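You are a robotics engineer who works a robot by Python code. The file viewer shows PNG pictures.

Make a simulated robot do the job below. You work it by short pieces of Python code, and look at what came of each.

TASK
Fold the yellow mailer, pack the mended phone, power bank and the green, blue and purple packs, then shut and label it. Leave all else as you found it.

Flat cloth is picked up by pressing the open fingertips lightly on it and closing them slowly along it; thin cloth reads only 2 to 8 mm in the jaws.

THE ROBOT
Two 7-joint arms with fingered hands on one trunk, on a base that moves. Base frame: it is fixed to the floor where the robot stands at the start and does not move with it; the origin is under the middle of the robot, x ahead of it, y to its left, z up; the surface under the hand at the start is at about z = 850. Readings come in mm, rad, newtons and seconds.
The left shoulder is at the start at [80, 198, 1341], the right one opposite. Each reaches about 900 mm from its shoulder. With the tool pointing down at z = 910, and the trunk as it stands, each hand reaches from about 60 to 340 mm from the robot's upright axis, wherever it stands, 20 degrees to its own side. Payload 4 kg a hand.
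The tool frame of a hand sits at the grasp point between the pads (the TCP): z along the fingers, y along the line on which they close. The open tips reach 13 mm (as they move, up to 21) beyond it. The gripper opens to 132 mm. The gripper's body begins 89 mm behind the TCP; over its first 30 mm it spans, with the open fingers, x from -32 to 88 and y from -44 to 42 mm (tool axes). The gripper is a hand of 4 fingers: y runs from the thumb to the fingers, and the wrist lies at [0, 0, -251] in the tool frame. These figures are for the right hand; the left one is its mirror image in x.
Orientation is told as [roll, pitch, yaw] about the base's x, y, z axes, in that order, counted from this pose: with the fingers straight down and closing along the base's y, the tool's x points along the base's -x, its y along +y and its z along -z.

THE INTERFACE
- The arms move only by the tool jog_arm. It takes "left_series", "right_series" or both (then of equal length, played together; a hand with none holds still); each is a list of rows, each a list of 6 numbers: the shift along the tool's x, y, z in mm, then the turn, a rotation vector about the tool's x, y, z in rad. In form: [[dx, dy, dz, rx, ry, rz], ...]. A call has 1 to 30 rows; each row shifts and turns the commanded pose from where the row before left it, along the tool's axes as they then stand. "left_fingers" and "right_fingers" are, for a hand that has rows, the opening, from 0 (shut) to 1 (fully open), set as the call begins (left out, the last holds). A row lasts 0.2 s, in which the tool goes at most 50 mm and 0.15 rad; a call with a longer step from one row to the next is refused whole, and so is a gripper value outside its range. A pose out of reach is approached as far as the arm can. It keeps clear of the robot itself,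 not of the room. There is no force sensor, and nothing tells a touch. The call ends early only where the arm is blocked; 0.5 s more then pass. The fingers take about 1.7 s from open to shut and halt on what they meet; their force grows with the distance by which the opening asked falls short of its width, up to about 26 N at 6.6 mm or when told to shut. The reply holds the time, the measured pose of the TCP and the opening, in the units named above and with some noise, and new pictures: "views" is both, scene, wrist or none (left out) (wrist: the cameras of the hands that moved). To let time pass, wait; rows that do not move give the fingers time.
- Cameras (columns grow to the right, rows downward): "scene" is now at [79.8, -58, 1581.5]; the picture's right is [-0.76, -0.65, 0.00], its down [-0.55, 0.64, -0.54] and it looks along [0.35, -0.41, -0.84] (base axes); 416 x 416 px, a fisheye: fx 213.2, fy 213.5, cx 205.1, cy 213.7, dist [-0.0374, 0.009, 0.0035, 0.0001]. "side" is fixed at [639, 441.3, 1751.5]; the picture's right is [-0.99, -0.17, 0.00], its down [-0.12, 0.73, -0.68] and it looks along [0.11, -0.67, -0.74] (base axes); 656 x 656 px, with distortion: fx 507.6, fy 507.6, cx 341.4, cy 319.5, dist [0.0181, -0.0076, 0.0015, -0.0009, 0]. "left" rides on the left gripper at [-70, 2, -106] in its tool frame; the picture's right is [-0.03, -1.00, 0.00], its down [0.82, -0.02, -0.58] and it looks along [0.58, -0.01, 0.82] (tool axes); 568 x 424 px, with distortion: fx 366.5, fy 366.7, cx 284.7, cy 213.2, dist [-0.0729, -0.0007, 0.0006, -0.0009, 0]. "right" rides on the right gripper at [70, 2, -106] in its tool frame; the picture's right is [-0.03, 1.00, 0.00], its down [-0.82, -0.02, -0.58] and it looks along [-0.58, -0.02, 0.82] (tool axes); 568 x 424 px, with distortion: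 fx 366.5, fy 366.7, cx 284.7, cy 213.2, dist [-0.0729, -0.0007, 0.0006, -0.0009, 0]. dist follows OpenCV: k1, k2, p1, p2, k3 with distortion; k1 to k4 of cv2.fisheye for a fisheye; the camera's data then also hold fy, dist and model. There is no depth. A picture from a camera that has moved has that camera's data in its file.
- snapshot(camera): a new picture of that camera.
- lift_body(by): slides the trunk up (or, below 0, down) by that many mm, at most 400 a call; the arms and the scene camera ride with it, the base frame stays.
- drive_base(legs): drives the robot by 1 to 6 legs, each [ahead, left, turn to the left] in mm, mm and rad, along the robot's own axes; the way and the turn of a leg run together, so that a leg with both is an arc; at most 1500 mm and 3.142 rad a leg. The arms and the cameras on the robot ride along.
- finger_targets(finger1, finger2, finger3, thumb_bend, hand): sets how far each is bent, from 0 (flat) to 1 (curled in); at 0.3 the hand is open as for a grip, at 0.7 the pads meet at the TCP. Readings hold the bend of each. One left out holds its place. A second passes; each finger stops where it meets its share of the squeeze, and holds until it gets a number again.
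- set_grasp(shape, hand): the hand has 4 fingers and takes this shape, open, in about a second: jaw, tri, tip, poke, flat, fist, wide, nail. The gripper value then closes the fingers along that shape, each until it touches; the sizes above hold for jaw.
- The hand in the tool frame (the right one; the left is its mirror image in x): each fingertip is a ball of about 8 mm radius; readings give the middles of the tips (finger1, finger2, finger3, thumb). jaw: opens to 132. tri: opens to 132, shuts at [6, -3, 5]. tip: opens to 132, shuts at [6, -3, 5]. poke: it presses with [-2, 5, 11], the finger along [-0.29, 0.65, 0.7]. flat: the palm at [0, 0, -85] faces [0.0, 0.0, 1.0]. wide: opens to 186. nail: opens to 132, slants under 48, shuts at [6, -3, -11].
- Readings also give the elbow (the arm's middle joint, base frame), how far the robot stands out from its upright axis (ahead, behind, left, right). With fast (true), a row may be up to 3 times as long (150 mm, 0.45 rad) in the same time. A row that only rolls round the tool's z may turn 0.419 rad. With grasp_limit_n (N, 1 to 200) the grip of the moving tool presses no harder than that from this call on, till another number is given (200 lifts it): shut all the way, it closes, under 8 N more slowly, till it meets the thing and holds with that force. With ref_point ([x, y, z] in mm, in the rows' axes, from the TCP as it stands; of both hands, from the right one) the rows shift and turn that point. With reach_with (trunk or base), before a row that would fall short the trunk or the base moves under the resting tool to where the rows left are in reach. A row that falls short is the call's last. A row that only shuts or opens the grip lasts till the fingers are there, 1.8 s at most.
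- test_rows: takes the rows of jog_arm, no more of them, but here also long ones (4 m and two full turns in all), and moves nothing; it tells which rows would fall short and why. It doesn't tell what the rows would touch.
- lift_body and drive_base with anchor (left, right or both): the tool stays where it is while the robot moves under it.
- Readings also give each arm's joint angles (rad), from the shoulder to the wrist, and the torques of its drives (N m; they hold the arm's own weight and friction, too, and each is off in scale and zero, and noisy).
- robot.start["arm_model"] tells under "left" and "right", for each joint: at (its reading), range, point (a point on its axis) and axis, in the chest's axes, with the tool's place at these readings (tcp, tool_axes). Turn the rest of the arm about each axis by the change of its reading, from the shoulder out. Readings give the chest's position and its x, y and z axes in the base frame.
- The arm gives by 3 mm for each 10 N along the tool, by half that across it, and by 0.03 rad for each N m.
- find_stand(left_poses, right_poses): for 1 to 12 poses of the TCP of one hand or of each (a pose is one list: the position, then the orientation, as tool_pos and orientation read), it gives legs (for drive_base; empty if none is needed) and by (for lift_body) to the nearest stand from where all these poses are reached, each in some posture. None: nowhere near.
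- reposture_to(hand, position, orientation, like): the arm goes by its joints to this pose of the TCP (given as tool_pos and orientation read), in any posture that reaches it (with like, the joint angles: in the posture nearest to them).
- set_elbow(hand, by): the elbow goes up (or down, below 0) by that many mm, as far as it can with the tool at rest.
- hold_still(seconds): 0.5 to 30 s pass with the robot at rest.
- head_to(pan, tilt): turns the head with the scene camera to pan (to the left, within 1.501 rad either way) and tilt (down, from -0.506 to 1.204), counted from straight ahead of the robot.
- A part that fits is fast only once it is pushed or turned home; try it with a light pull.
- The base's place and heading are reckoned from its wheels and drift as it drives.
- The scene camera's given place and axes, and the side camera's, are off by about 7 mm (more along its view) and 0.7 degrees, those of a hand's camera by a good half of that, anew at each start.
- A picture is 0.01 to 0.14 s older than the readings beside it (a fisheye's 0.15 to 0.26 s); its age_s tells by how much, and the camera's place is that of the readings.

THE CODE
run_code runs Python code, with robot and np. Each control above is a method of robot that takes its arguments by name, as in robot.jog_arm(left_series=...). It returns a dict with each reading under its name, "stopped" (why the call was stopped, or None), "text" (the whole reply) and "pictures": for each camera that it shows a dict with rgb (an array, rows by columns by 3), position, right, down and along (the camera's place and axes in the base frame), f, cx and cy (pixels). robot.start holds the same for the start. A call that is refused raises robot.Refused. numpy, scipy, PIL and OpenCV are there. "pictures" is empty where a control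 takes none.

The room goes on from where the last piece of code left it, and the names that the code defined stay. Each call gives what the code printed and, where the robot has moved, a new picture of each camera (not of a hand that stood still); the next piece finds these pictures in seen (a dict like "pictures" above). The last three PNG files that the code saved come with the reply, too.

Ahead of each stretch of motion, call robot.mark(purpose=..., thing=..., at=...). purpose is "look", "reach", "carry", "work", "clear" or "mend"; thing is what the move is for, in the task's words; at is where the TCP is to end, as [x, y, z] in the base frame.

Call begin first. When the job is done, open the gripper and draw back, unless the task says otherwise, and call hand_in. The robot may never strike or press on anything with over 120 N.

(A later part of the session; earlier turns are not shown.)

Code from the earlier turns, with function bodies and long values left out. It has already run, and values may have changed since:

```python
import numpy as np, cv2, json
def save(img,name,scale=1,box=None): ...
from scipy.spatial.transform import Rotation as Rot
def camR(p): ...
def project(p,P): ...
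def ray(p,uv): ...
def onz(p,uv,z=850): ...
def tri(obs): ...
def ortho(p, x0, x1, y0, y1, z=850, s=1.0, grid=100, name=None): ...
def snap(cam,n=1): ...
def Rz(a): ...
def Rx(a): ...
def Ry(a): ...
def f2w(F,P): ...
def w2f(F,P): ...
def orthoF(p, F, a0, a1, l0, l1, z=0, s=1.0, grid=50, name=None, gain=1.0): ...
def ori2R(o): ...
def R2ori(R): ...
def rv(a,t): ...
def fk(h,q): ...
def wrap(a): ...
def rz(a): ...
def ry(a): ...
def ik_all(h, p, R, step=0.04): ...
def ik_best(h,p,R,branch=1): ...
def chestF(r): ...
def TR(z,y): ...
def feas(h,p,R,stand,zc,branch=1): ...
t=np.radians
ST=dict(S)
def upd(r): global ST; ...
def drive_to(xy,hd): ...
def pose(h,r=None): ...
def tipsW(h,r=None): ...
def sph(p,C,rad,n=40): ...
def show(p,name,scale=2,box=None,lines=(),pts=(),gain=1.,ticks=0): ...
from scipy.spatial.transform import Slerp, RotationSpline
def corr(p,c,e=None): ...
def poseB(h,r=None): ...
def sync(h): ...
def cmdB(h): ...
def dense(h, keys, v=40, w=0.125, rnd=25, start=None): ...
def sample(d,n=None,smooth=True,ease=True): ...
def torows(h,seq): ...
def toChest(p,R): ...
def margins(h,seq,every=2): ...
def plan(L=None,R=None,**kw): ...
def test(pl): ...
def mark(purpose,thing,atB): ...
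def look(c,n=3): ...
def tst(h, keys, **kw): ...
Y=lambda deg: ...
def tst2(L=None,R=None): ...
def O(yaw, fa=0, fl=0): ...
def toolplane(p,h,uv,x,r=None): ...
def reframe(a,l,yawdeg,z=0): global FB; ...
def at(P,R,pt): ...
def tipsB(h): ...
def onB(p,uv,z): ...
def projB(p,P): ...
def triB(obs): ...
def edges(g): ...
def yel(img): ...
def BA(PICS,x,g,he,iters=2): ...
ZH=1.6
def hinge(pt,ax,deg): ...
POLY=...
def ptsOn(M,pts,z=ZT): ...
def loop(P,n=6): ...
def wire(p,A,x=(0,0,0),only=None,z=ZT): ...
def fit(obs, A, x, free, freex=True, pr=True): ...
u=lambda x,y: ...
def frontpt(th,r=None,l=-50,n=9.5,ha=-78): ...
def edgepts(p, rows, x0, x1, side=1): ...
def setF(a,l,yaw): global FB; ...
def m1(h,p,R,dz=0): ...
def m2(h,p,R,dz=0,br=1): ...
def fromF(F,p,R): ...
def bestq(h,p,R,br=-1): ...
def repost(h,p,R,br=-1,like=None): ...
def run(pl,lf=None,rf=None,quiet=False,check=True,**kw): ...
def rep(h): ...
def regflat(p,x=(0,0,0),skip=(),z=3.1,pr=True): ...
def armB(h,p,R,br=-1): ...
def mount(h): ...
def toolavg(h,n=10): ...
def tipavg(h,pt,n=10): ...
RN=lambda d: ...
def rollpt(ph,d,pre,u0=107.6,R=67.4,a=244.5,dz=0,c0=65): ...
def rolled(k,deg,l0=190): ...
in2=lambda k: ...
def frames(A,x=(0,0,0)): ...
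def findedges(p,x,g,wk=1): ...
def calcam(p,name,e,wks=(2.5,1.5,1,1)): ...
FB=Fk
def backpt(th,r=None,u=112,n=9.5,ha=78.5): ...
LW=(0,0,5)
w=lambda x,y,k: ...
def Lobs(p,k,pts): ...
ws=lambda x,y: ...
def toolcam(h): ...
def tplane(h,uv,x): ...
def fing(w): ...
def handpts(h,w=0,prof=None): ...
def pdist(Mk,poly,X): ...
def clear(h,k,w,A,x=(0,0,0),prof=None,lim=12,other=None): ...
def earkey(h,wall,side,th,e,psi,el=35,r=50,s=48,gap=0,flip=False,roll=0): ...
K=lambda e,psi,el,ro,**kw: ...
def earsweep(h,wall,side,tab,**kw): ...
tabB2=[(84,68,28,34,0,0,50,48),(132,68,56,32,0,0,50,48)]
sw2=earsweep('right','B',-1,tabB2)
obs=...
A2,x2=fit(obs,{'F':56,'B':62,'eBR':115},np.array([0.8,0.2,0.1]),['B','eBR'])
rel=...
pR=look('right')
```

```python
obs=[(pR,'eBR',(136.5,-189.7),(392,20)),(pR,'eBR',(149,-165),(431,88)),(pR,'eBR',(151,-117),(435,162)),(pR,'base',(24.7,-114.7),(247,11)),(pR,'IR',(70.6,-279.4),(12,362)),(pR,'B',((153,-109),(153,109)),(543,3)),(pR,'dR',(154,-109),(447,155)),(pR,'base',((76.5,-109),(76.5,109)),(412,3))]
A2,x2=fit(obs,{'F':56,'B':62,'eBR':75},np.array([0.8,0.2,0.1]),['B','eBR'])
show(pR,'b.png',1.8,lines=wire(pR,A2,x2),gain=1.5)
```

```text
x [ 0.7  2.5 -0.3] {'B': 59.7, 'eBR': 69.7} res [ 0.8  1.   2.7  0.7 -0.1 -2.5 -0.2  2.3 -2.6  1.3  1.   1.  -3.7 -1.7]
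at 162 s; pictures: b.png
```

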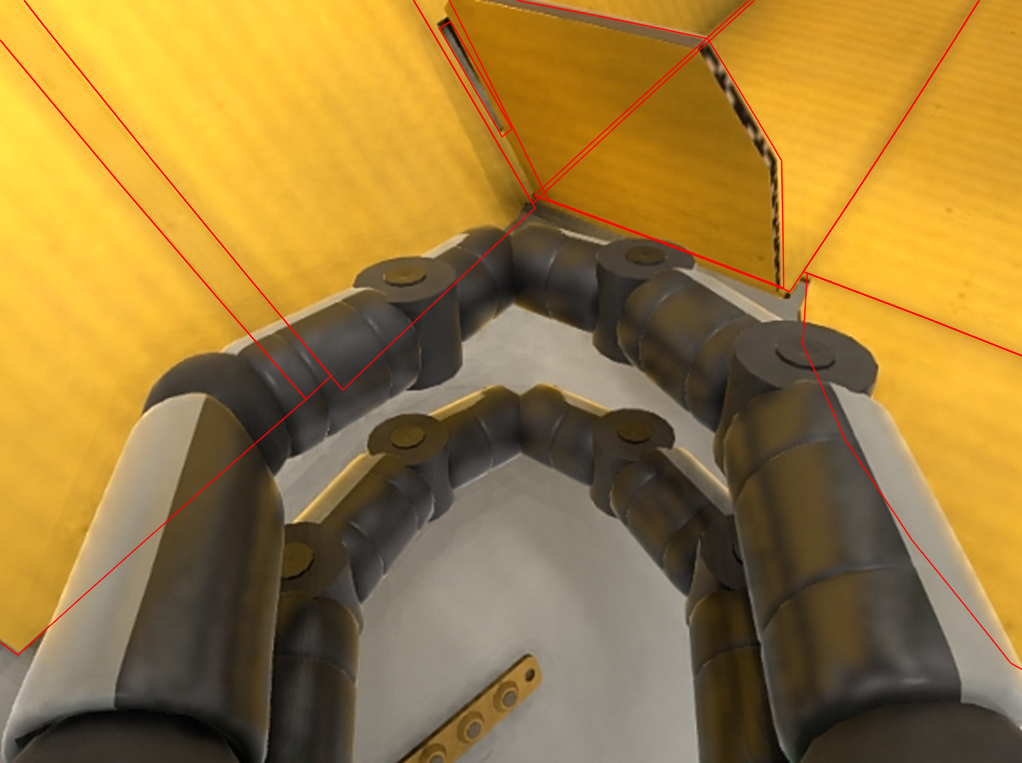

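```python
A1={'F':55,'B':60,'eBR':70}
tabF=[(0,55,1,38,.15,1.5,56,50),(30,58,5,38,.1,0,55,49),(60,62,17,36,0,0,54,48),(90,62,32,34,0,0,54,48),(134,62,58,32,0,0,54,48)]
sw=earsweep('right','F',-1,tabF)
k0=earkey('right','F',-1,55,0,1,39,roll=.15,gap=12,r=58,s=52)
pre=(k0[0]+[0,-42,22],k0[1])
pl=plan(R=[(np.array([10,-222,66.]),Slerp([0,1],Rot.from_matrix([cmdB('right')[1],k0[1]]))(0.4).as_matrix()),(pre[0]+[30,-8,8],k0[1]),pre])
for k in pl['right']: print(k[0].round(0),m2('right',*k,0,-1),clear('right',k,0,A1))
print(k0[0].round(0),m2('right',*k0,0,-1),clear('right',k0,0,A1))
for e,th,k in sw: print(e,k[0].round(0),m2('right',*k,0,-1),'|',clear('right',k,0,{**A1,'F':th,'eFR':e}))
```

```text
[  77. -182.   53.] 0.66[j5 1.6 j6 -2.2 j7 -0.5 ph 1.3-1.7] 
[  59. -198.   59.] 0.62[j5 1.6 j6 -2.2 j7 -0.6 ph 1.3-1.8] 
[  37. -213.   64.] 0.54[j5 1.7 j6 -2.3 j7 -0.6 ph 1.3-1.8] 
[  15. -221.   66.] 0.51[j5 1.7 j6 -2.3 j7 -0.8 ph 1.3-1.8] 
[  -8. -223.   66.] 0.48[j5 1.8 j6 -2.4 j7 -0.9 ph 1.3-1.7] 
[ -30. -225.   65.] 0.46[j5 1.8 j6 -2.4 j7 -1.0 ph 1.4-1.7] 
[ -52. -226.   62.] 0.40[j5 1.8 j6 -2.4 j7 -1.2 ph 1.4-1.6] 
[ -76. -227.   60.] 0.31[j5 1.9 j6 -2.5 j7 -1.4 ph 1.4-1.6] 
[-103. -227.   56.] 0.16[j5 2.0 j6 -2.7 j7 -1.5 ph 1.3-1.5] 
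[-131. -223.   50.] -- 
[-142. -219.   47.] -- 
[-142. -177.   25.] 0.14[j5 1.9 j6 -2.7 j7 -1.8 ph 1.2-1.3] table:th.1 -2.7, eFR:f2.0.5 10.5
0.0 [-132. -175.   29.] 0.21[j5 1.9 j6 -2.7 j7 -1.7 ph 1.2-1.3] | eFR:f2.0.75 -0.3, table:th.1 1.2
12.0 [-122. -176.   36.] 0.34[j5 1.9 j6 -2.5 j7 -1.7 ph 1.3-1.4] | eFR:f2.0.75 -0.1, table:th.1 8.8
24.0 [-111. -175.   43.] 0.44[j5 1.8 j6 -2.4 j7 -1.7 ph 1.3-1.4] | eFR:f2.0.5 -0.0
36.0 [-100. -173.   48.] 0.45[j5 1.8 j6 -2.3 j7 -1.6 ph 1.4-1.5] | eFR:f2.0 0.1
48.0 [ -90. -169.   53.] 0.45[j5 1.7 j6 -2.3 j7 -1.6 ph 1.4-1.6] | eFR:f2.0 0.1
60.0 [ -81. -163.   57.] 0.49[j5 1.7 j6 -2.3 j7 -1.5 ph 1.4-1.7] | eFR:f2.0 0.1
72.0 [ -74. -156.   60.] 0.48[j5 1.7 j6 -2.4 j7 -1.4 ph 1.4-1.7] | eFR:f2.0 0.1
84.0 [ -69. -148.   62.] 0.46[j5 1.7 j6 -2.4 j7 -1.4 ph 1.4-1.7] | eFR:f2.0 0.1
96.0 [ -66. -139.   64.] 0.43[j5 1.7 j6 -2.4 j7 -1.4 ph 1.4-1.8] | eFR:f2.0 0.1
108.0 [ -64. -130.   65.] 0.40[j5 1.6 j6 -2.4 j7 -1.4 ph 1.4-1.8] | eFR:f2.0 0.1
120.0 [ -64. -121.   65.] 0.40[j5 1.6 j6 -2.5 j7 -1.4 ph 1.4-1.9] | eFR:f2.0 0.1
132.0 [ -65. -112.   64.] 0.40[j5 1.6 j6 -2.5 j7 -1.4 ph 1.5-1.8] | eFR:f2.0 0.1
134.0 [ -66. -110.   64.] 0.39[j5 1.6 j6 -2.5 j7 -1.4 ph 1.5-1.8] | eFR:f2.0 0.1
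at 162 s; pictures: none, as the robot has not moved
```

```python
Rm=earkey('right','F',-1,55,0,10,41,roll=.15)[1]
pl=plan(R=[(np.array([10,-214,60.]),Slerp([0,1],Rot.from_matrix([cmdB('right')[1],Rm]))(0.45).as_matrix()),(np.array([-85,-218,52.]),Rm)])
for k in pl['right']: print(k[0].round(0),m2('right',*k,0,-1),clear('right',k,0,A1))
mark('reach','yellow mailer: front right ear',k0[0])
run(pl)
pR=look('right');show(pR,'b.png',1.8,lines=wire(pR,A1,(0.8,1.5,-0.3)),gain=1.3,ticks=50)
```

```text
[  78. -181.   52.] 0.66[j5 1.6 j6 -2.2 j7 -0.5 ph 1.3-1.7] 
[  60. -193.   56.] 0.63[j5 1.6 j6 -2.2 j7 -0.6 ph 1.3-1.8] 
[  41. -204.   58.] 0.57[j5 1.6 j6 -2.3 j7 -0.7 ph 1.3-1.8] 
[  21. -212.   60.] 0.54[j5 1.6 j6 -2.3 j7 -0.8 ph 1.4-1.8] 
[   2. -215.   60.] 0.53[j5 1.7 j6 -2.3 j7 -0.9 ph 1.3-1.8] 
[ -19. -216.   59.] 0.51[j5 1.7 j6 -2.4 j7 -1.0 ph 1.4-1.7] 
[ -39. -217.   58.] 0.47[j5 1.7 j6 -2.4 j7 -1.2 ph 1.4-1.7] 
[ -60. -218.   56.] 0.45[j5 1.8 j6 -2.4 j7 -1.4 ph 1.4-1.6] 
[ -78. -218.   53.] 0.37[j5 1.8 j6 -2.5 j7 -1.6 ph 1.4-1.6] 
[ -85. -218.   52.] 0.35[j5 1.8 j6 -2.5 j7 -1.6 ph 1.4-1.6] 
Traceback (most recent call last):
  File "code99", line 6, in <module>
    run(pl)
    ~~~^^^^
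  File "code39", line 8, in run
    if 'fall short' in tx: raise RuntimeError('test: '+tx[:500])
                           ^^^^^^^^^^^^^^^^^^^^^^^^^^^^^^^^^^^^^
RuntimeError: test: right hand would fall short: row 8, 9, 10 (row 8: the arm would meet the robot's body; short by 20.0 mm and 0.105 rad; the last pose is in reach with the trunk moved by -600.0 mm; with reach_with the robot looks for a place from which the rows are in reach)
right fingertips at the last pose, as now bent (base frame): [[349.0, -195.0, 892.0], [368.0, -219.0, 911.0], [365.0, -225.0, 906.0], [345.0, -202.0, 887.0]]
at 162 s; pictures: scene, side
```

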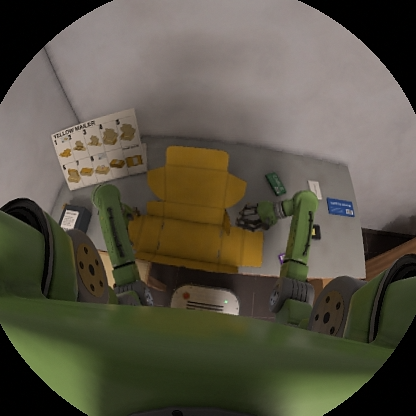

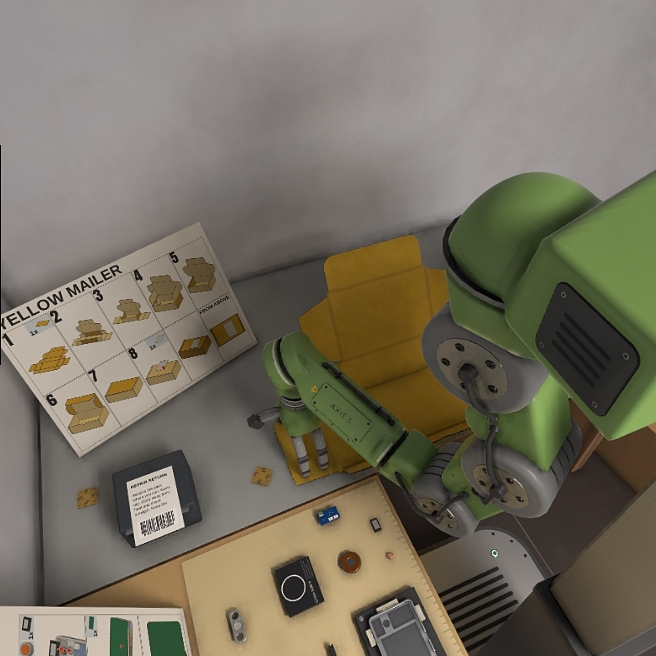

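```python
def sh(k,da,dl=0,dz=0): return (k[0]+[da,dl,dz],k[1])
def short(s): 
    i=s.find('(row');return s[:70] if 'fall short' not in s else s[s.find('fall short')+11:i+75]
for da,dl,dz in ((0,0,-38),(40,0,0),(40,0,-38),(80,0,0),(80,0,-38),(120,0,0),(0,60,0),(0,-60,0)):
    ks=[(np.array([10,-214,60.]),Rm),(np.array([-85,-218,52.]),Rm),(k0[0]+[0,-25,10],Rm),k0]+[k for _,_,k in sw[::2]]
    print(da,dl,dz,short(tst2(R=[sh(k,da,dl,dz) for k in ks])))
for e,th,k in sw: print(e,short(tst2(R=[sw[-1][2],k])))
```

```text
0 0 -38  row 2, 3, 4, 5, 6, 7, 8 (row 2: the arm would meet the robot's body; short by 57.0 mm and 0.0 rad; 
40 0 0  row 2, 3, 4, 5, 6, 7 (row 2: the arm would meet the robot's body; short by 12.0 mm and 0.0 rad; 
40 0 -38  row 2, 3, 4, 5, 6, 7 (row 2: the arm would meet the robot's body; short by 21.0 mm and 0.0 rad; 
80 0 0  row 3, 4, 5, 6 (row 3: the arm would meet the robot's body; short by 38.0 mm and 0.0 rad; 
80 0 -38  row 3, 4, 5, 6 (row 3: the arm would meet the robot's body; short by 25.0 mm and 0.0 rad; 
120 0 0  row 4, 5 (row 4: the arm would meet the robot's body; short by 16.0 mm and 0.087 rad
0 60 0  row 2, 3, 4, 5, 6, 7, 8, 9 (row 2: the arm would meet the robot's body; short by 85.0 mm and 0.0 rad; 
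0 -60 0  row 7, 8, 9, 10, 11 (row 7: the arm would meet the robot's body; short by 20.0 mm and 0.14 rad;
0.0  row 2 (row 2: the arm would meet the robot's body; short by 57.0 mm and 0.611 rad
12.0  row 2 (row 2: the arm would meet the robot's body; short by 51.0 mm and 0.559 rad
24.0  row 2 (row 2: the arm would meet the robot's body; short by 45.0 mm and 0.524 rad
36.0  row 2 (row 2: the arm would meet the robot's body; short by 37.0 mm and 0.471 rad
48.0  row 2 (row 2: the arm would meet the robot's body; short by 29.0 mm and 0.367 rad
60.0  row 2 (row 2: the arm would meet the robot's body; short by 13.0 mm and 0.157 rad
72.0 every row is in reach
84.0 every row is in reach
96.0 every row is in reach
108.0 every row is in reach
120.0 every row is in reach
132.0 every row is in reach
134.0 every row is in reach
at 162 s; pictures: scene, side
```

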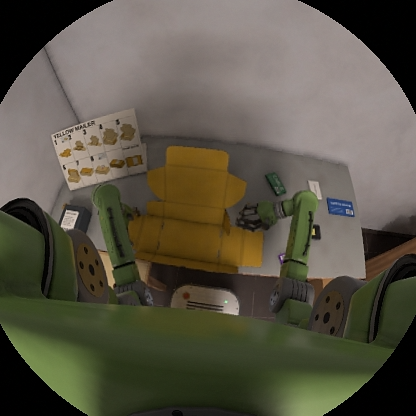

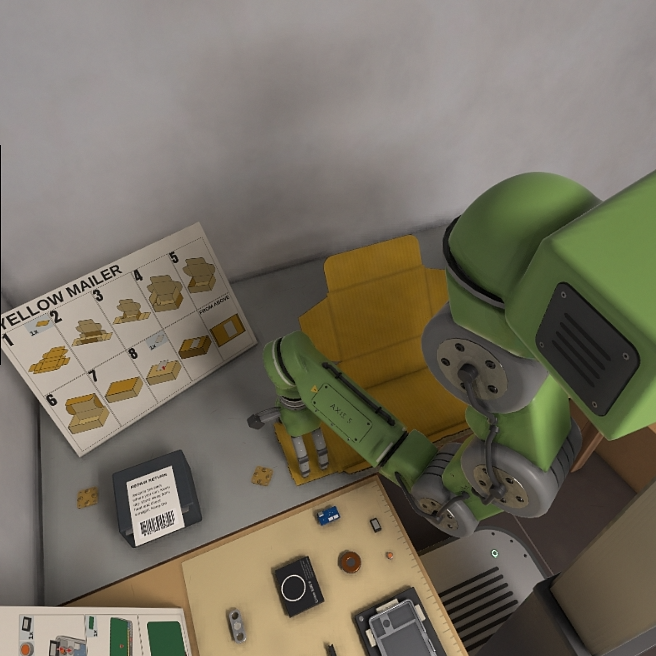

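```python
def touch(h,k,w,A,panel,dirn,gap=0,x=(0,0,0)):
    # slide the hand along dirn until it is gap mm from the panel
    P,N=handpts(h,w);M=frames(A,x)[panel];dirn=np.array(dirn,float)
    f=lambda s:(pdist(M,POLY[panel],k[0]+s*dirn+P[:,:3]@k[1].T)-P[:,3]).min()-gap
    s=50.
    while s>-30 and f(s)>0: s-=0.5
    return (k[0]+s*dirn,k[1])
m0=np.array([-np.sin(t(55)),0,-np.cos(t(55))])
for psi in (25,35,42):
  for el in (20,30,38):
    k=touch('right',earkey('right','F',-1,55,0,psi,el,roll=.5,r=48,s=57),0,A1,'eFR',m0,5)
    print(psi,el,k[0].round(0),(-k[1][:,2]).round(2),(k[0]-251*k[1][:,2]).round(0),clear('right',k,0,A1),short(tst2(R=[(np.array([10,-214,60.]),k[1]),k])))
```

```text
25 20 [-137. -187.   18.] [ 0.13 -0.85  0.51] [-104. -401.  145.] table:th.1 -9.0, eFR:f2.1 4.9  row 2 (row 2: the arm would meet the robot's body; short by 29.0 mm and 0.0 rad; 
25 30 [-137. -187.   19.] [ 0.01 -0.78  0.62] [-134. -384.  175.] table:th.1 -4.1, eFR:f2.1 4.9  row 2 (row 2: the arm would meet the robot's body; short by 36.0 mm and 0.0 rad; 
25 38 [-138. -186.   21.] [-0.08 -0.71  0.7 ] [-158. -366.  195.] table:th.0 -1.5, eFR:f2.1 5.0  row 2 (row 2: the arm would meet the robot's body; short by 74.0 mm and 0.0 rad; 
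35 20 [-136. -190.   18.] [ 0.25 -0.77  0.59] [ -74. -383.  166.] table:th.1 -6.4, eFR:f2.1.25 5.0  row 2 (row 2: the arm would meet the robot's body; short by 15.0 mm and 0.0 rad; 
35 30 [-135. -190.   20.] [ 0.12 -0.71  0.69] [-105. -368.  195.] table:th.0 -1.4, eFR:f2.1 4.7  row 2 (row 2: the arm would meet the robot's body; short by 19.0 mm and 0.0 rad; 
35 38 [-135. -189.   22.] [ 0.02 -0.65  0.76] [-131. -351.  213.] table:th.0 0.3, eFR:f2.1 4.8  row 2 (row 2: the arm would meet the robot's body; short by 55.0 mm and 0.0 rad; 
42 20 [-135. -191.   18.] [ 0.32 -0.7   0.64] [ -55. -367.  179.] table:th.1 -4.5, eFR:f2.1.25 4.9, IR:f3.2 11.9  row 2 (row 2: the arm would meet the robot's body; short by 37.0 mm and 0.0 rad; 
42 30 [-134. -191.   21.] [ 0.19 -0.64  0.74] [ -87. -353.  207.] table:th.0 -0.6, eFR:f2.1.25 5.0  row 2 (row 2: the arm would meet the robot's body; short by 13.0 mm and 0.0 rad; 
42 38 [-133. -191.   23.] [ 0.08 -0.59  0.81] [-114. -338.  225.] table:th.0 1.7, eFR:f2.1.25 4.8  row 2 (row 2: the arm would meet the robot's body; short by 45.0 mm and 0.0 rad;
at 162 s; pictures: scene, side
```

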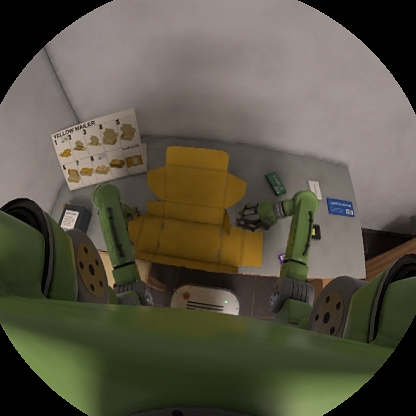

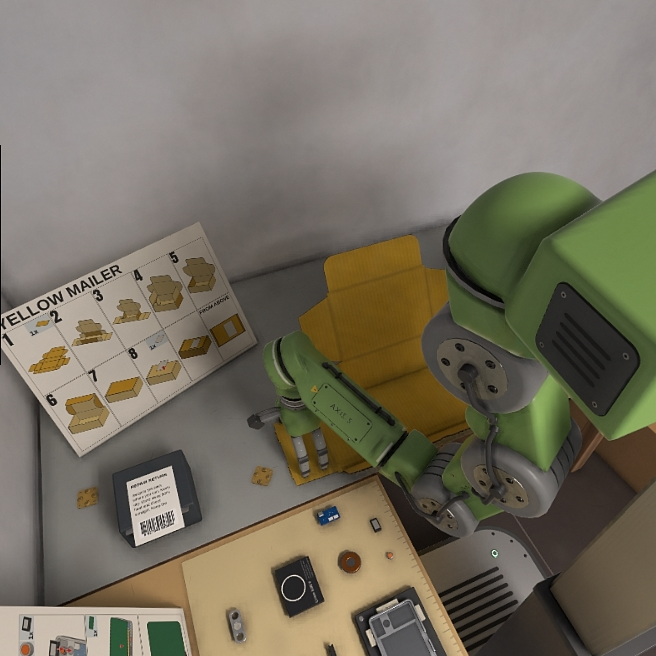

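```python
cB=w2f(FB,[333,72.7,850]);print(cB)
def virt(k,da,dl,yaw,dz=0):
    # target as seen if the base had moved by (da,dl,yaw)
    Q=rz(-t(yaw));c=np.array([cB[0],cB[1],0]);return (c+Q@(k[0]-c-[da,dl,dz]),Q@k[1])
swFR=[k0]+[k for _,_,k in sw[::3]]+[sw[-1][2]]
tabB=[(0,60,-5,42,.3,0,55,50),(30,64,4,38,.2,0,52,49),(60,66,16,35,0,0,51,48),(90,67,32,34,0,0,50,48),(134,67,56,32,0,0,50,48)]
def ksw(h,wall,side,tab,**kw):
    s_=earsweep(h,wall,side,tab,**kw);T0=tab[0]
    return [earkey(h,wall,side,T0[1],0,T0[2],T0[3],roll=T0[4],gap=11,r=57,s=52,**kw)]+[k for _,_,k in s_[::3]]+[s_[-1][2]]
for flip in (False,True):
    for nm,tab in (('B',tabB),('F',tabF)):
        print(flip,nm,[m2('left',*k,0,-1) for k in ksw('left',nm,1,tab,flip=flip)[::2]])
```

```text
[-338.46197795  -88.17026166    0.        ]
False B ['--', '0.23[j5 1.7 j6 -2.6 j7 -0.8 ph 1.2-1.4]', '0.59[j5 1.6 j6 -2.2 j7 -0.4 ph 1.4-1.8]', '0.59[j5 1.3 j6 -1.9 j7 -0.3 ph 1.5-1.8]']
False F ['0.11[j5 1.7 j6 -2.8 j7 -2.1 ph 1.1-1.1]', '0.07[j5 1.8 j6 -2.8 j7 -1.9 ph 1.2-1.3]', '0.06[j5 1.6 j6 -2.8 j7 -1.8 ph 1.4-1.4]', '0.03[j5 1.5 j6 -2.8 j7 -1.9 ph 1.5-1.5]']
True B ['--', '0.23[j5 1.7 j6 -2.6 j7 2.4 ph 1.2-1.4]', '0.40[j5 1.5 j6 -2.1 j7 2.6 ph 1.4-1.8]', '0.31[j5 1.3 j6 -1.8 j7 2.7 ph 1.5-1.8]']
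True F ['0.11[j5 1.7 j6 -2.8 j7 1.1 ph 1.1-1.1]', '0.07[j5 1.8 j6 -2.8 j7 1.3 ph 1.2-1.3]', '0.06[j5 1.6 j6 -2.8 j7 1.3 ph 1.4-1.4]', '0.03[j5 1.5 j6 -2.8 j7 1.3 ph 1.5-1.5]']
at 162 s; pictures: none, as the robot has not moved
```

```python
def mg(h,k):
    pc,Rc=toChest(*k);o=[x[0] for x in ik_all(h,pc,Rc,0.06) if x[1][5]<0 and x[0]>0]
    return max(o) if o else -1
FLk=ksw('left','F',1,tabF);BLk=ksw('left','B',1,tabB)
SET=[('right','FR0',swFR[0]),('right','FRe',swFR[-1]),('left','FL0',FLk[0]),('left','FL3',FLk[3]),('left','FLe',FLk[-1]),('left','BL0',BLk[0]),('left','BL2',BLk[2]),
('right','scR',(np.array([0,-275,45.]),O(0,0,52))),('left','scL',(np.array([0,275,45.]),O(180,0,-52))),('right','upR',(np.array([0,-110,140.]),O(0,0,15))),('left','upL',(np.array([0,110,140.]),O(180,0,-15))),
('right','rlR',(np.array([0,-150,100.]),O(0,0,35))),('left','rlL',(np.array([0,150,100.]),O(180,0,-35))),('right','pR',(np.array([-90,-40,55.]),O(90,15,0))),('left','pL',(np.array([-90,40,55.]),O(90,15,0)))]
print(' '*20,' '.join('%5s'%n for _,n,_ in SET))
for st in [(0,0,0,0),(-60,0,0,0),(-130,0,0,0),(-130,0,0,-80),(-130,60,0,0),(-130,60,0,-80),(-60,60,0,0),(-60,0,-20,0),(-60,60,-20,0),(-160,0,0,-120),(-160,60,0,-120)]:
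    print('%20s'%(st,),' '.join('%5.2f'%mg(h,virt(k,*st)) for h,n,k in SET))
```

```text
FR0   FRe   FL0   FL3   FLe   BL0   BL2   scR   scL   upR   upL   rlR   rlL    pR    pL
        (0, 0, 0, 0)  0.14  0.37  0.07  0.01  0.00 -1.00  0.17  0.35  0.12  0.38  0.15  0.49  0.16  0.58  0.16
      (-60, 0, 0, 0)  0.46  0.40  0.20  0.18  0.08 -1.00  0.32  0.45  0.16  0.36  0.19  0.58  0.28  0.65  0.39
     (-130, 0, 0, 0)  0.52  0.46  0.41  0.31  0.24 -1.00 -1.00  0.56  0.31  0.43  0.31  0.66  0.38  0.76  0.59
   (-130, 0, 0, -80)  0.45  0.16  0.13  0.05 -1.00 -1.00  0.28  0.40  0.05  0.17 -1.00  0.40  0.15  0.51  0.43
    (-130, 60, 0, 0)  0.54  0.34  0.43  0.39  0.28 -1.00 -1.00  0.46  0.33  0.36  0.31  0.51  0.43  0.74  0.63
  (-130, 60, 0, -80)  0.44  0.03  0.24  0.13 -1.00 -1.00  0.30  0.30  0.15  0.06  0.02  0.32  0.21  0.52  0.48
     (-60, 60, 0, 0)  0.33  0.27  0.21  0.28  0.14 -1.00  0.38  0.36  0.29  0.34  0.27  0.47  0.36  0.61  0.42
    (-60, 0, -20, 0)  0.53  0.49  0.02  0.05 -1.00 -1.00  0.19  0.60  0.09  0.45  0.16  0.67  0.10  0.67  0.18
   (-60, 60, -20, 0)  0.51  0.36  0.04  0.08  0.07 -1.00  0.22  0.45  0.13  0.38  0.15  0.55  0.22  0.73  0.26
  (-160, 0, 0, -120)  0.45  0.10  0.10 -1.00 -1.00 -1.00 -1.00  0.37  0.03  0.14 -1.00  0.30  0.06  0.42  0.41
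 (-160, 60, 0, -120)  0.45  0.03  0.27  0.03 -1.00 -1.00  0.26  0.23  0.10  0.05 -1.00  0.23  0.12  0.36  0.38
at 162 s; pictures: none, as the robot has not moved
```

```python
A1={'F':55,'B':60,'eBR':70}
mB=np.array([np.sin(t(60)),0,-np.cos(t(60))])
for da,dl in ((70,-50),(70,-30),(90,-50)):
  for psi,el in ((1,38),(12,35),(20,32),(28,30)):
    k=touch('right',earkey('right','F',-1,55,0,psi,el,roll=.3,r=54,s=55),0,A1,'eFR',m0,7)
    ks=[(np.array([10,-214,60.]),k[1]),(k[0]+[0,-28,10],k[1]),k]+[k for _,_,k in sw[3::3]]+[sw[-1][2]]
    print(da,dl,psi,el,short(tst2(R=[sh(q,da,dl) for q in ks])))
for da,dl in ((0,0),(0,-50),(70,-50)):
  for psi,el in ((-5,42),(5,45),(15,45),(25,45)):
    k=touch('left',earkey('left','B',1,60,0,psi,el,roll=.3,r=54,s=55),0,A1,'eBL',mB,7)
    print(da,dl,psi,el,k[0].round(),'%.2f'%mg('left',sh(k,da,dl)),'%.2f'%mg('left',sh(k,da,dl,60)),clear('left',k,0,A1))
```

```text
70 -50 1 38 every row is in reach
70 -50 12 35 every row is in reach
70 -50 20 32 every row is in reach
70 -50 28 30 every row is in reach
70 -30 1 38  row 3, 4, 5, 6, 7, 8 (row 3: the arm would meet the robot's body; short by 14.0 mm and 0.0 rad; 
70 -30 12 35  row 3 (row 3: the arm would meet the robot's body; short by 4.0 mm and 0.0 rad; a
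70 -30 20 32 every row is in reach
70 -30 28 30 every row is in reach
90 -50 1 38 every row is in reach
90 -50 12 35 every row is in reach
90 -50 20 32 every row is in reach
90 -50 28 30 every row is in reach
0 0 -5 42 [137. 177.  29.] -1.00 0.08 table:f3.1 3.0, eBL:f1.0.75 6.8
0 0 5 45 [137. 180.  30.] 0.31 0.07 eBL:f1.0.75 6.6, table:f3.1 6.7
0 0 15 45 [136. 183.  30.] 0.33 0.21 eBL:f1.0.75 6.9, table:f3.0 7.6
0 0 25 45 [135. 186.  31.] 0.46 0.29 eBL:th.0.5 6.6, table:f3.0 8.6, dL:f1.2 10.7
0 -50 -5 42 [137. 177.  29.] -1.00 0.09 table:f3.1 3.0, eBL:f1.0.75 6.8
0 -50 5 45 [137. 180.  30.] 0.30 0.18 eBL:f1.0.75 6.6, table:f3.1 6.7
0 -50 15 45 [136. 183.  30.] 0.43 0.22 eBL:f1.0.75 6.9, table:f3.0 7.6
0 -50 25 45 [135. 186.  31.] 0.48 0.37 eBL:th.0.5 6.6, table:f3.0 8.6, dL:f1.2 10.7
70 -50 -5 42 [137. 177.  29.] -1.00 -1.00 table:f3.1 3.0, eBL:f1.0.75 6.8
70 -50 5 45 [137. 180.  30.] -1.00 0.33 eBL:f1.0.75 6.6, table:f3.1 6.7
70 -50 15 45 [136. 183.  30.] 0.36 0.34 eBL:f1.0.75 6.9, table:f3.0 7.6
70 -50 25 45 [135. 186.  31.] 0.60 0.44 eBL:th.0.5 6.6, table:f3.0 8.6, dL:f1.2 10.7
at 162 s; pictures: scene, side
```

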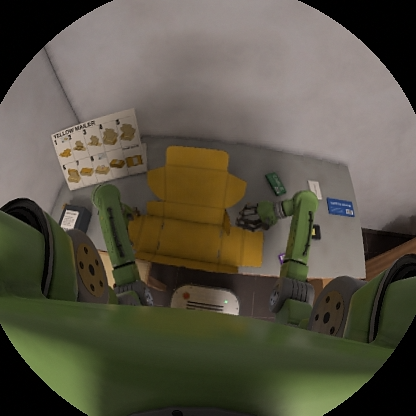

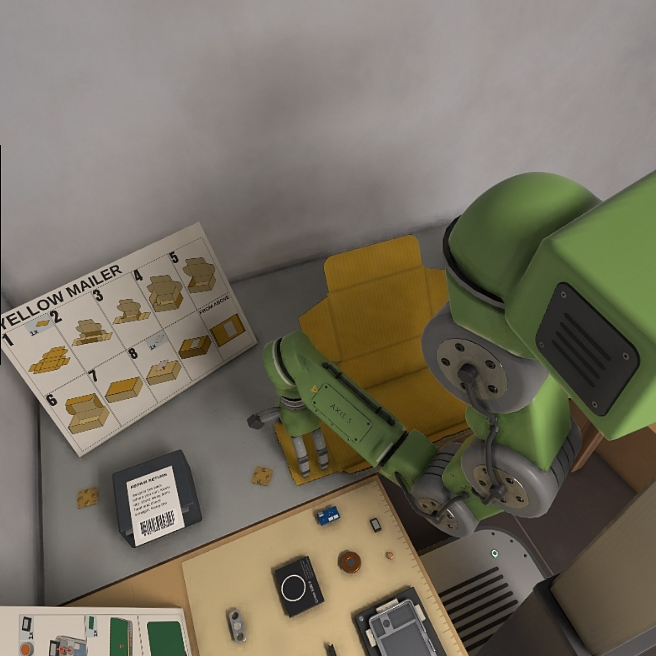

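```python
def wallpt(th,r,l,wall='F'):
    sg=1 if wall=='B' else -1
    return np.array([sg*(76.5+r*np.cos(t(th))),l,ZH+r*np.sin(t(th))])
def slerp(Ra,Rb,f): return Slerp([0,1],Rot.from_matrix([Ra,Rb]))(f).as_matrix()
Rp=O(90,17,0);Rc=cmdB('right')[1]
g0=at(wallpt(62,52,-40),Rp,LW)
ks=[(np.array([55,-178,88.]),slerp(Rc,Rp,.2)),(np.array([-20,-135,130.]),slerp(Rc,Rp,.55)),(np.array([-100,-55,122.]),slerp(Rc,Rp,.95)),(g0[0]+[-12,0,48],Rp)]
pl=plan(R=ks)
for k in pl['right']: print(k[0].round(0),m2('right',*k,0,-1),clear('right',k,50,A1,other=(cmdB('left'),108)))
print(clear('right',g0,50,A1))
print(short(tst2(R=ks+[g0,at(wallpt(78,52,-40),O(90,12,0),LW)])))
```

```text
[  81. -177.   55.] 0.64[j5 1.6 j6 -2.2 j7 -0.5 ph 1.3-1.7] eBR:f1.0 6.5, dR:f2.1.25 9.2
[  75. -177.   65.] 0.57[j5 1.6 j6 -2.3 j7 -0.5 ph 1.3-1.8] eBR:f1.0 2.5
[  67. -178.   75.] 0.52[j5 1.6 j6 -2.3 j7 -0.5 ph 1.4-1.9] eBR:f1.0 3.3
[  59. -178.   84.] 0.46[j5 1.6 j6 -2.4 j7 -0.6 ph 1.5-1.9] eBR:f1.0 8.8
[  50. -177.   93.] 0.40[j5 1.6 j6 -2.5 j7 -0.6 ph 1.6-1.9] eBR:f2.0 11.6
[  39. -174.  101.] 0.38[j5 1.5 j6 -2.5 j7 -0.6 ph 1.6-1.9] 
[  28. -168.  110.] 0.33[j5 1.5 j6 -2.5 j7 -0.7 ph 1.7-2.0] 
[  15. -161.  118.] 0.32[j5 1.5 j6 -2.5 j7 -0.7 ph 1.7-2.0] 
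[   3. -152.  124.] 0.32[j5 1.4 j6 -2.5 j7 -0.7 ph 1.8-2.0] 
[  -9. -143.  129.] 0.32[j5 1.4 j6 -2.5 j7 -0.8 ph 1.8-2.0] 
[ -21. -134.  130.] 0.30[j5 1.3 j6 -2.5 j7 -0.8 ph 1.8-2.1] 
[ -32. -126.  130.] 0.30[j5 1.2 j6 -2.5 j7 -0.9 ph 1.8-2.1] 
[ -42. -117.  130.] 0.32[j5 1.2 j6 -2.5 j7 -0.9 ph 1.8-2.1] 
[ -52. -107.  129.] 0.33[j5 1.1 j6 -2.5 j7 -0.9 ph 1.9-2.1] 
[-62. -96. 128.] 0.34[j5 1.0 j6 -2.5 j7 -0.9 ph 1.9-2.2] 
[-72. -85. 127.] 0.34[j5 0.9 j6 -2.5 j7 -1.0 ph 1.9-2.2] 
[-84. -72. 125.] 0.36[j5 0.8 j6 -2.5 j7 -1.0 ph 1.9-2.2] 
[-96. -59. 123.] 0.38[j5 0.8 j6 -2.5 j7 -1.0 ph 1.8-2.2] 
[-109.  -46.  110.] 0.41[j5 0.7 j6 -2.5 j7 -1.0 ph 1.8-2.2] 
[-114.  -40.  100.] 0.45[j5 0.6 j6 -2.4 j7 -1.0 ph 1.7-2.2] 

every row is in reach
at 162 s; pictures: scene, side
```

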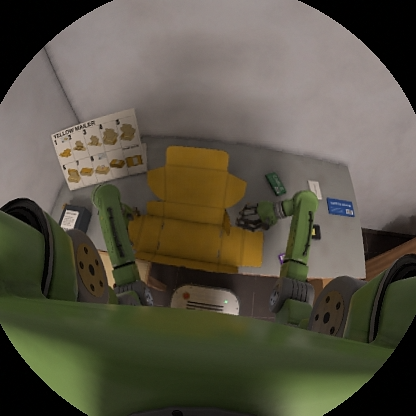

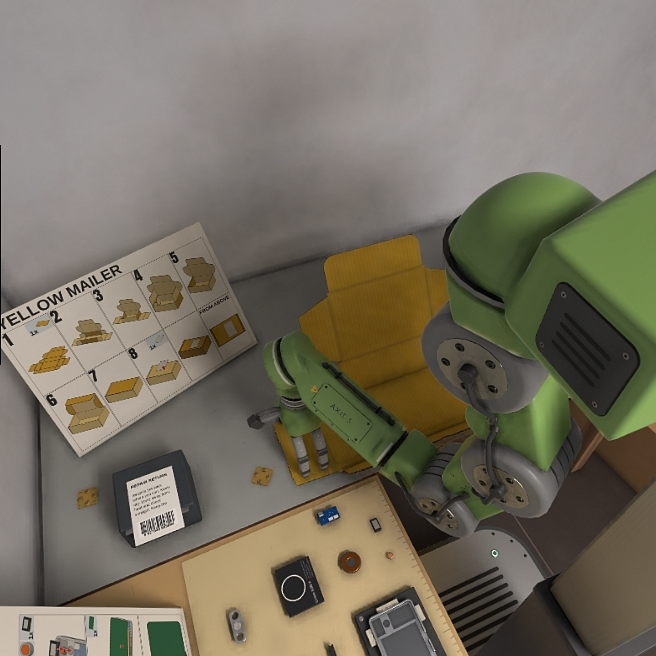

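```python
ks[0]=(np.array([62,-194,86.]),slerp(Rc,Rp,.2));ks[1]=(np.array([-20,-145,130.]),slerp(Rc,Rp,.55))
mark('reach','yellow mailer: front wall',g0[0])
run(plan(R=ks),rf=0.42)
pR=look('right');show(pR,'b.png',1.8,lines=wire(pR,A1,(0.8,1.5,-0.3)),gain=1.3,ticks=50)
```

```text
right at [-117.   -40.3   98.8] err [-2.6 -0.3 -1.5] rot [-0.002 -0.004 -0.   ] w 55.0 q [-1.32 -0.64  0.82  1.82  0.64 -2.45 -1.  ] chest 1387.8
at 166 s; pictures: scene, right, side, b.png
```

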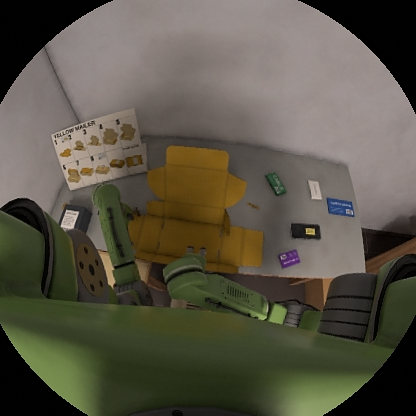

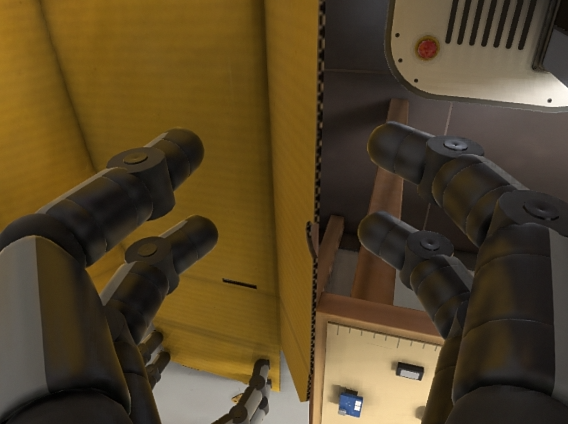

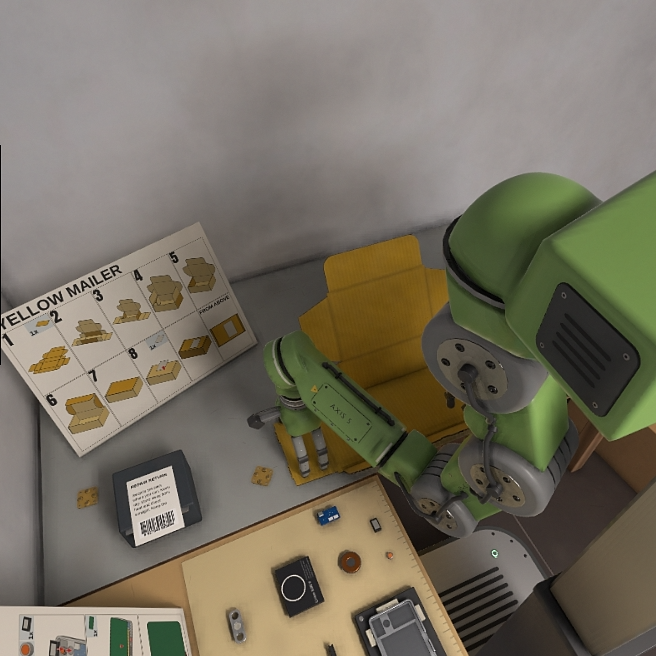

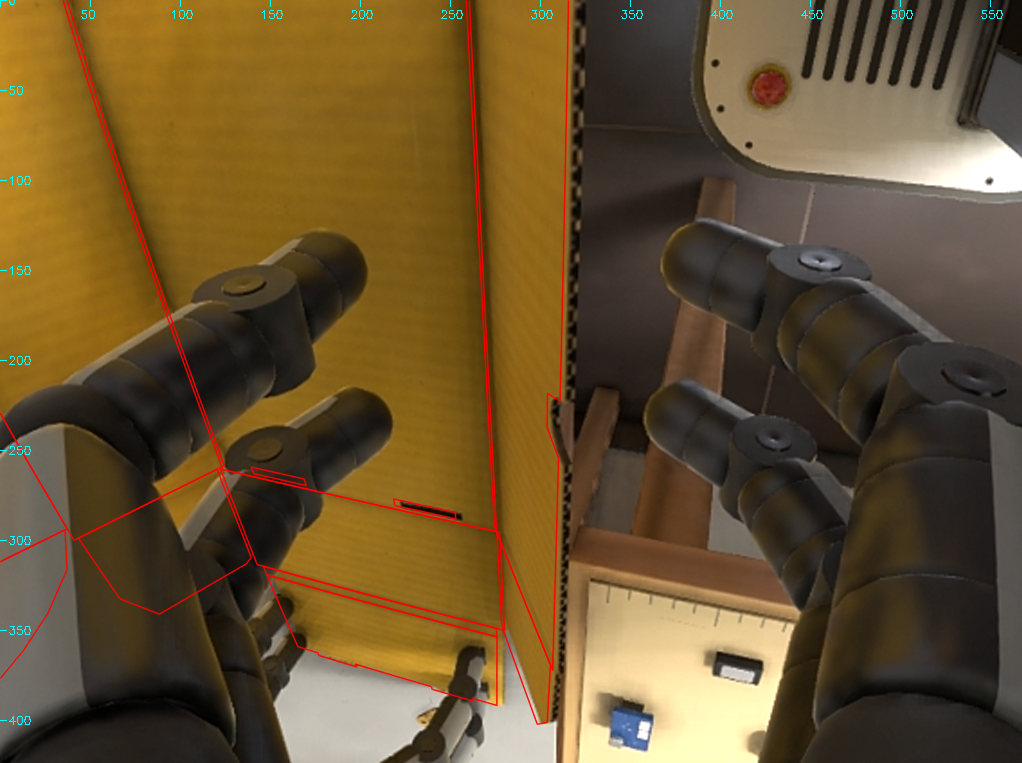

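```python
g0=at(wallpt(60,52,-40)+[1.5,0,1],Rp,LW)
run(plan(R=[(g0[0],Rp,20)]),quiet=True)
run({'right':[g0]},rf=0,quiet=True)
mark('work','yellow mailer: front wall',wallpt(78,52,-40))
ks=[at(wallpt(th,51.5,-40)+[1,0,1],O(90,fa,0),LW)+(8,) for th,fa in ((66,15),(72,13),(79,11))]
run(plan(R=ks))
pR=look('right');show(pR,'b.png',1.8,lines=wire(pR,{**A1,'F':79},(0,1.5,-0.3)),gain=1.3,ticks=50);print(ST['right_fingertips'])
```

```text
right at [-86.6 -40.5  56.4] err [-0.4 -0.5 -1.7] rot [-0.001 -0.003  0.001] w 0.1 q [-1.13 -0.54  0.72  1.74  0.66 -2.3  -1.24] chest 1387.9
[[18.1, 7.7, 3.9], [-17.2, 7.9, 4.5], [-17.5, -3.0, 4.2], [18.2, -3.8, 4.3]]
at 171 s; pictures: scene, right, side, b.png
```

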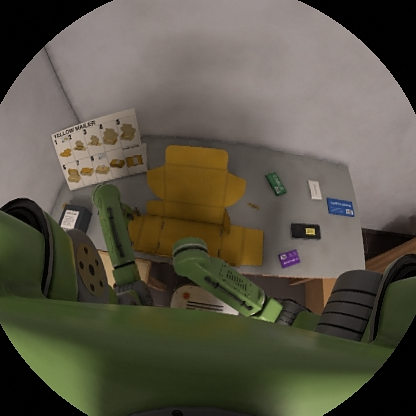

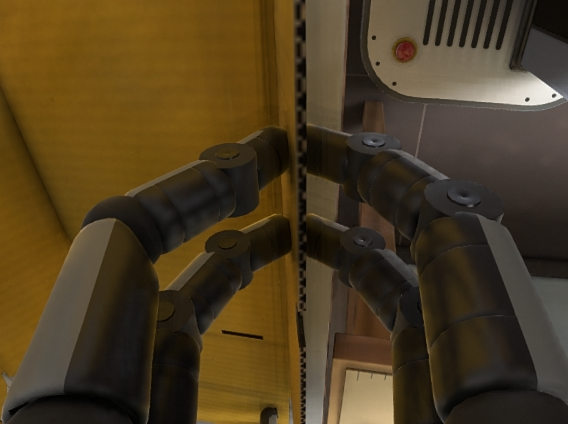

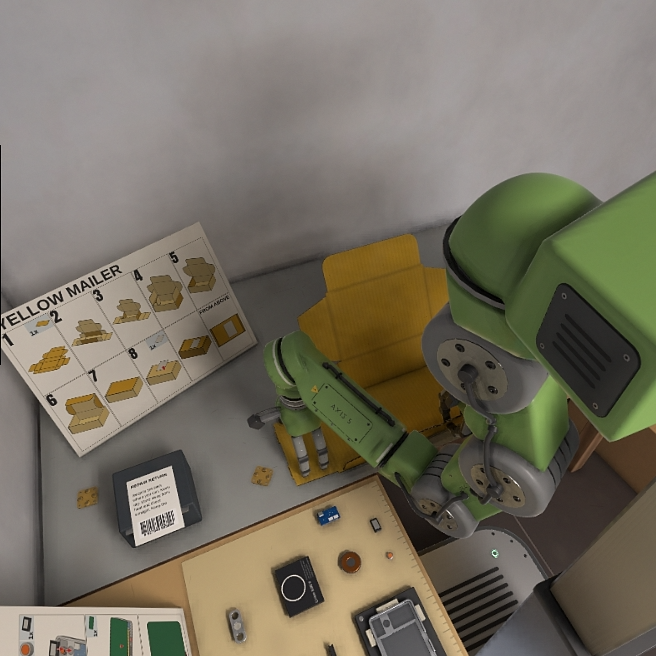

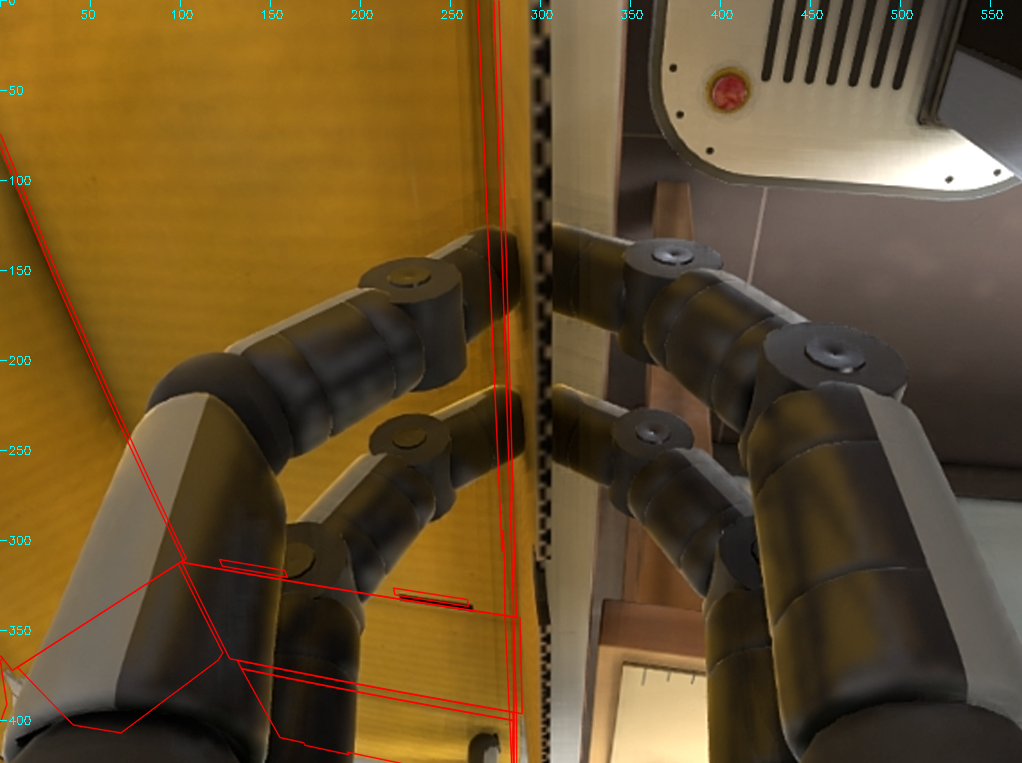

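```python
ps=look('scene',5);pS=look('side',3)
show(ps,'a.png',7,box=(40,95,170,245),ticks=10);show(pS,'b.png',3,box=(0,200,300,570),ticks=20)
```

```text
at 171 s; pictures: a.png, b.png
```

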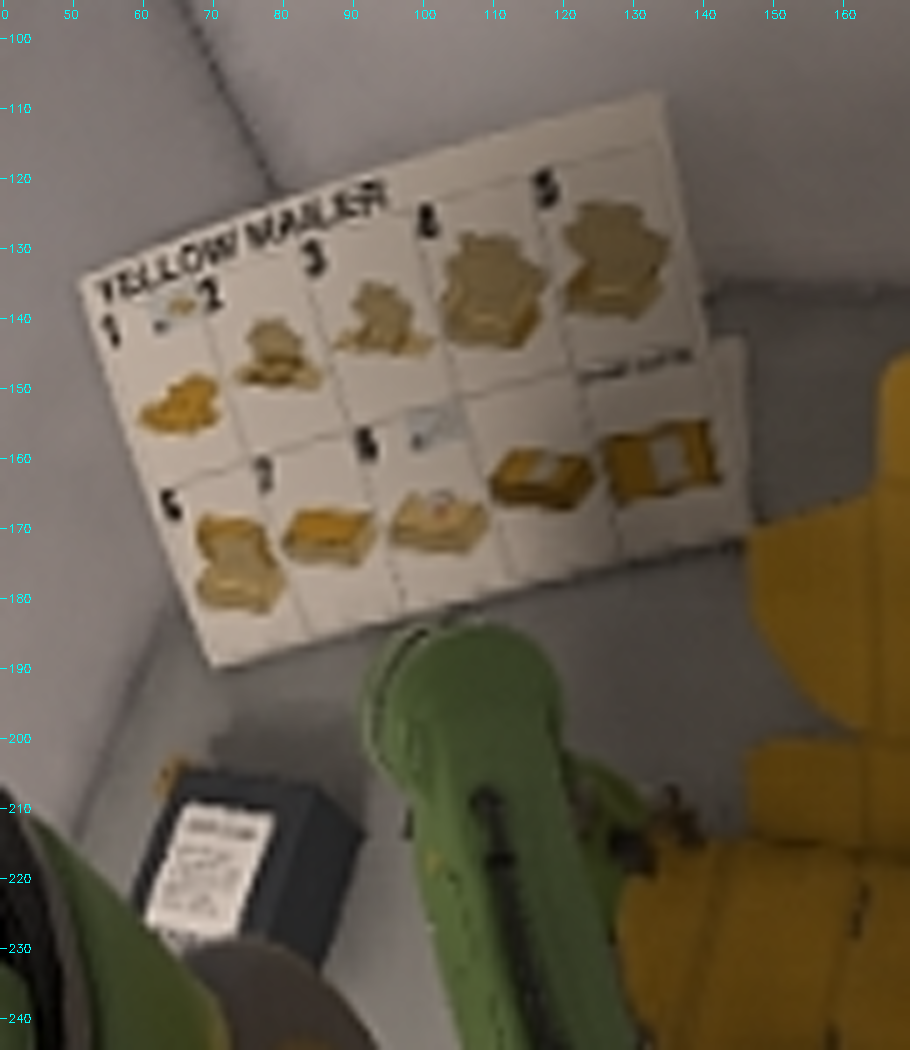

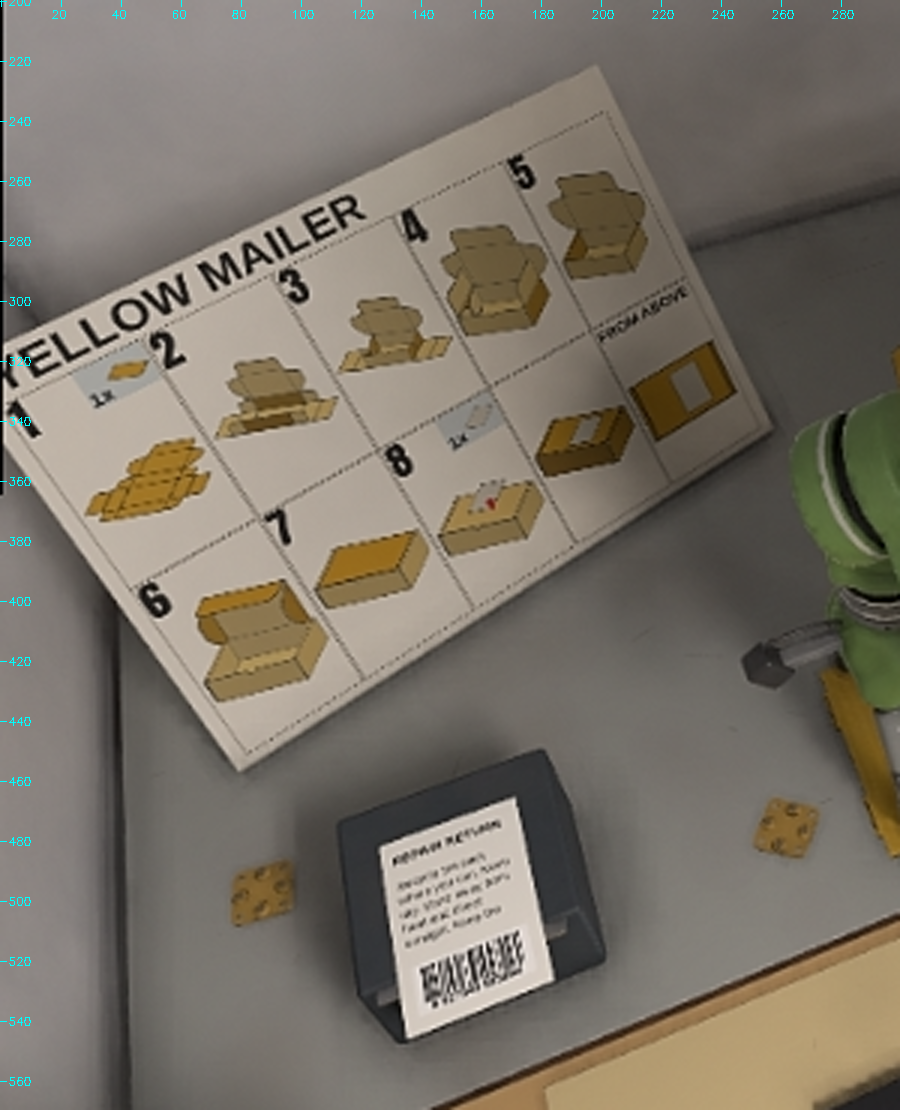

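```python
for nm,u1,u2 in (('TR',(134,107.5),(198.5,221)),('BR',(145,172.5),(257.5,342.5)),('BL',(70.5,190.3),(80,456.5)),('standTR',(84.3,206.5),(181,449)),('standTL',(66,204),(112,474.5)),('labTR',(78.7,210.8),(171.5,465.3)),('labTL',(66.8,209.3),(126.3,481.3))):
    print(nm,*triB([(ps,u1),(pS,u2)]))
print(onB(pS,[(257.5,342.5),(80,456.5),(201.5,519)],0))
```

```text
TR [419.2 301.8 263.8] [array([-0.1, -1.3]), array([1.1, 2.7])]
BR [253.  252.3  33. ] [array([-0.3, -1.9]), array([2.1, 3.2])]
BL [133.7 637.   13.6] [array([-0.2, -1. ]), array([1.5, 2.3])]
standTR [ 29.7 453.1  86. ] [array([-0.2, -0.9]), array([1.2, 1.7])]
standTL [ 33.2 570.5  76.6] [array([-0.2, -1. ]), array([1.4, 2.1])]
labTR [  6.6 474.2  85.6] [array([-0.1, -0.6]), array([0.9, 1.3])]
labTL [  7.5 548.4  82.2] [array([-0.2, -1. ]), array([1.5, 2.2])]
[[292.25408889 249.44777322   0.        ]
 [149.46347087 643.46229114   0.        ]
 [-61.39525234 456.156626     0.        ]]
at 171 s; pictures: none, as the robot has not moved
```

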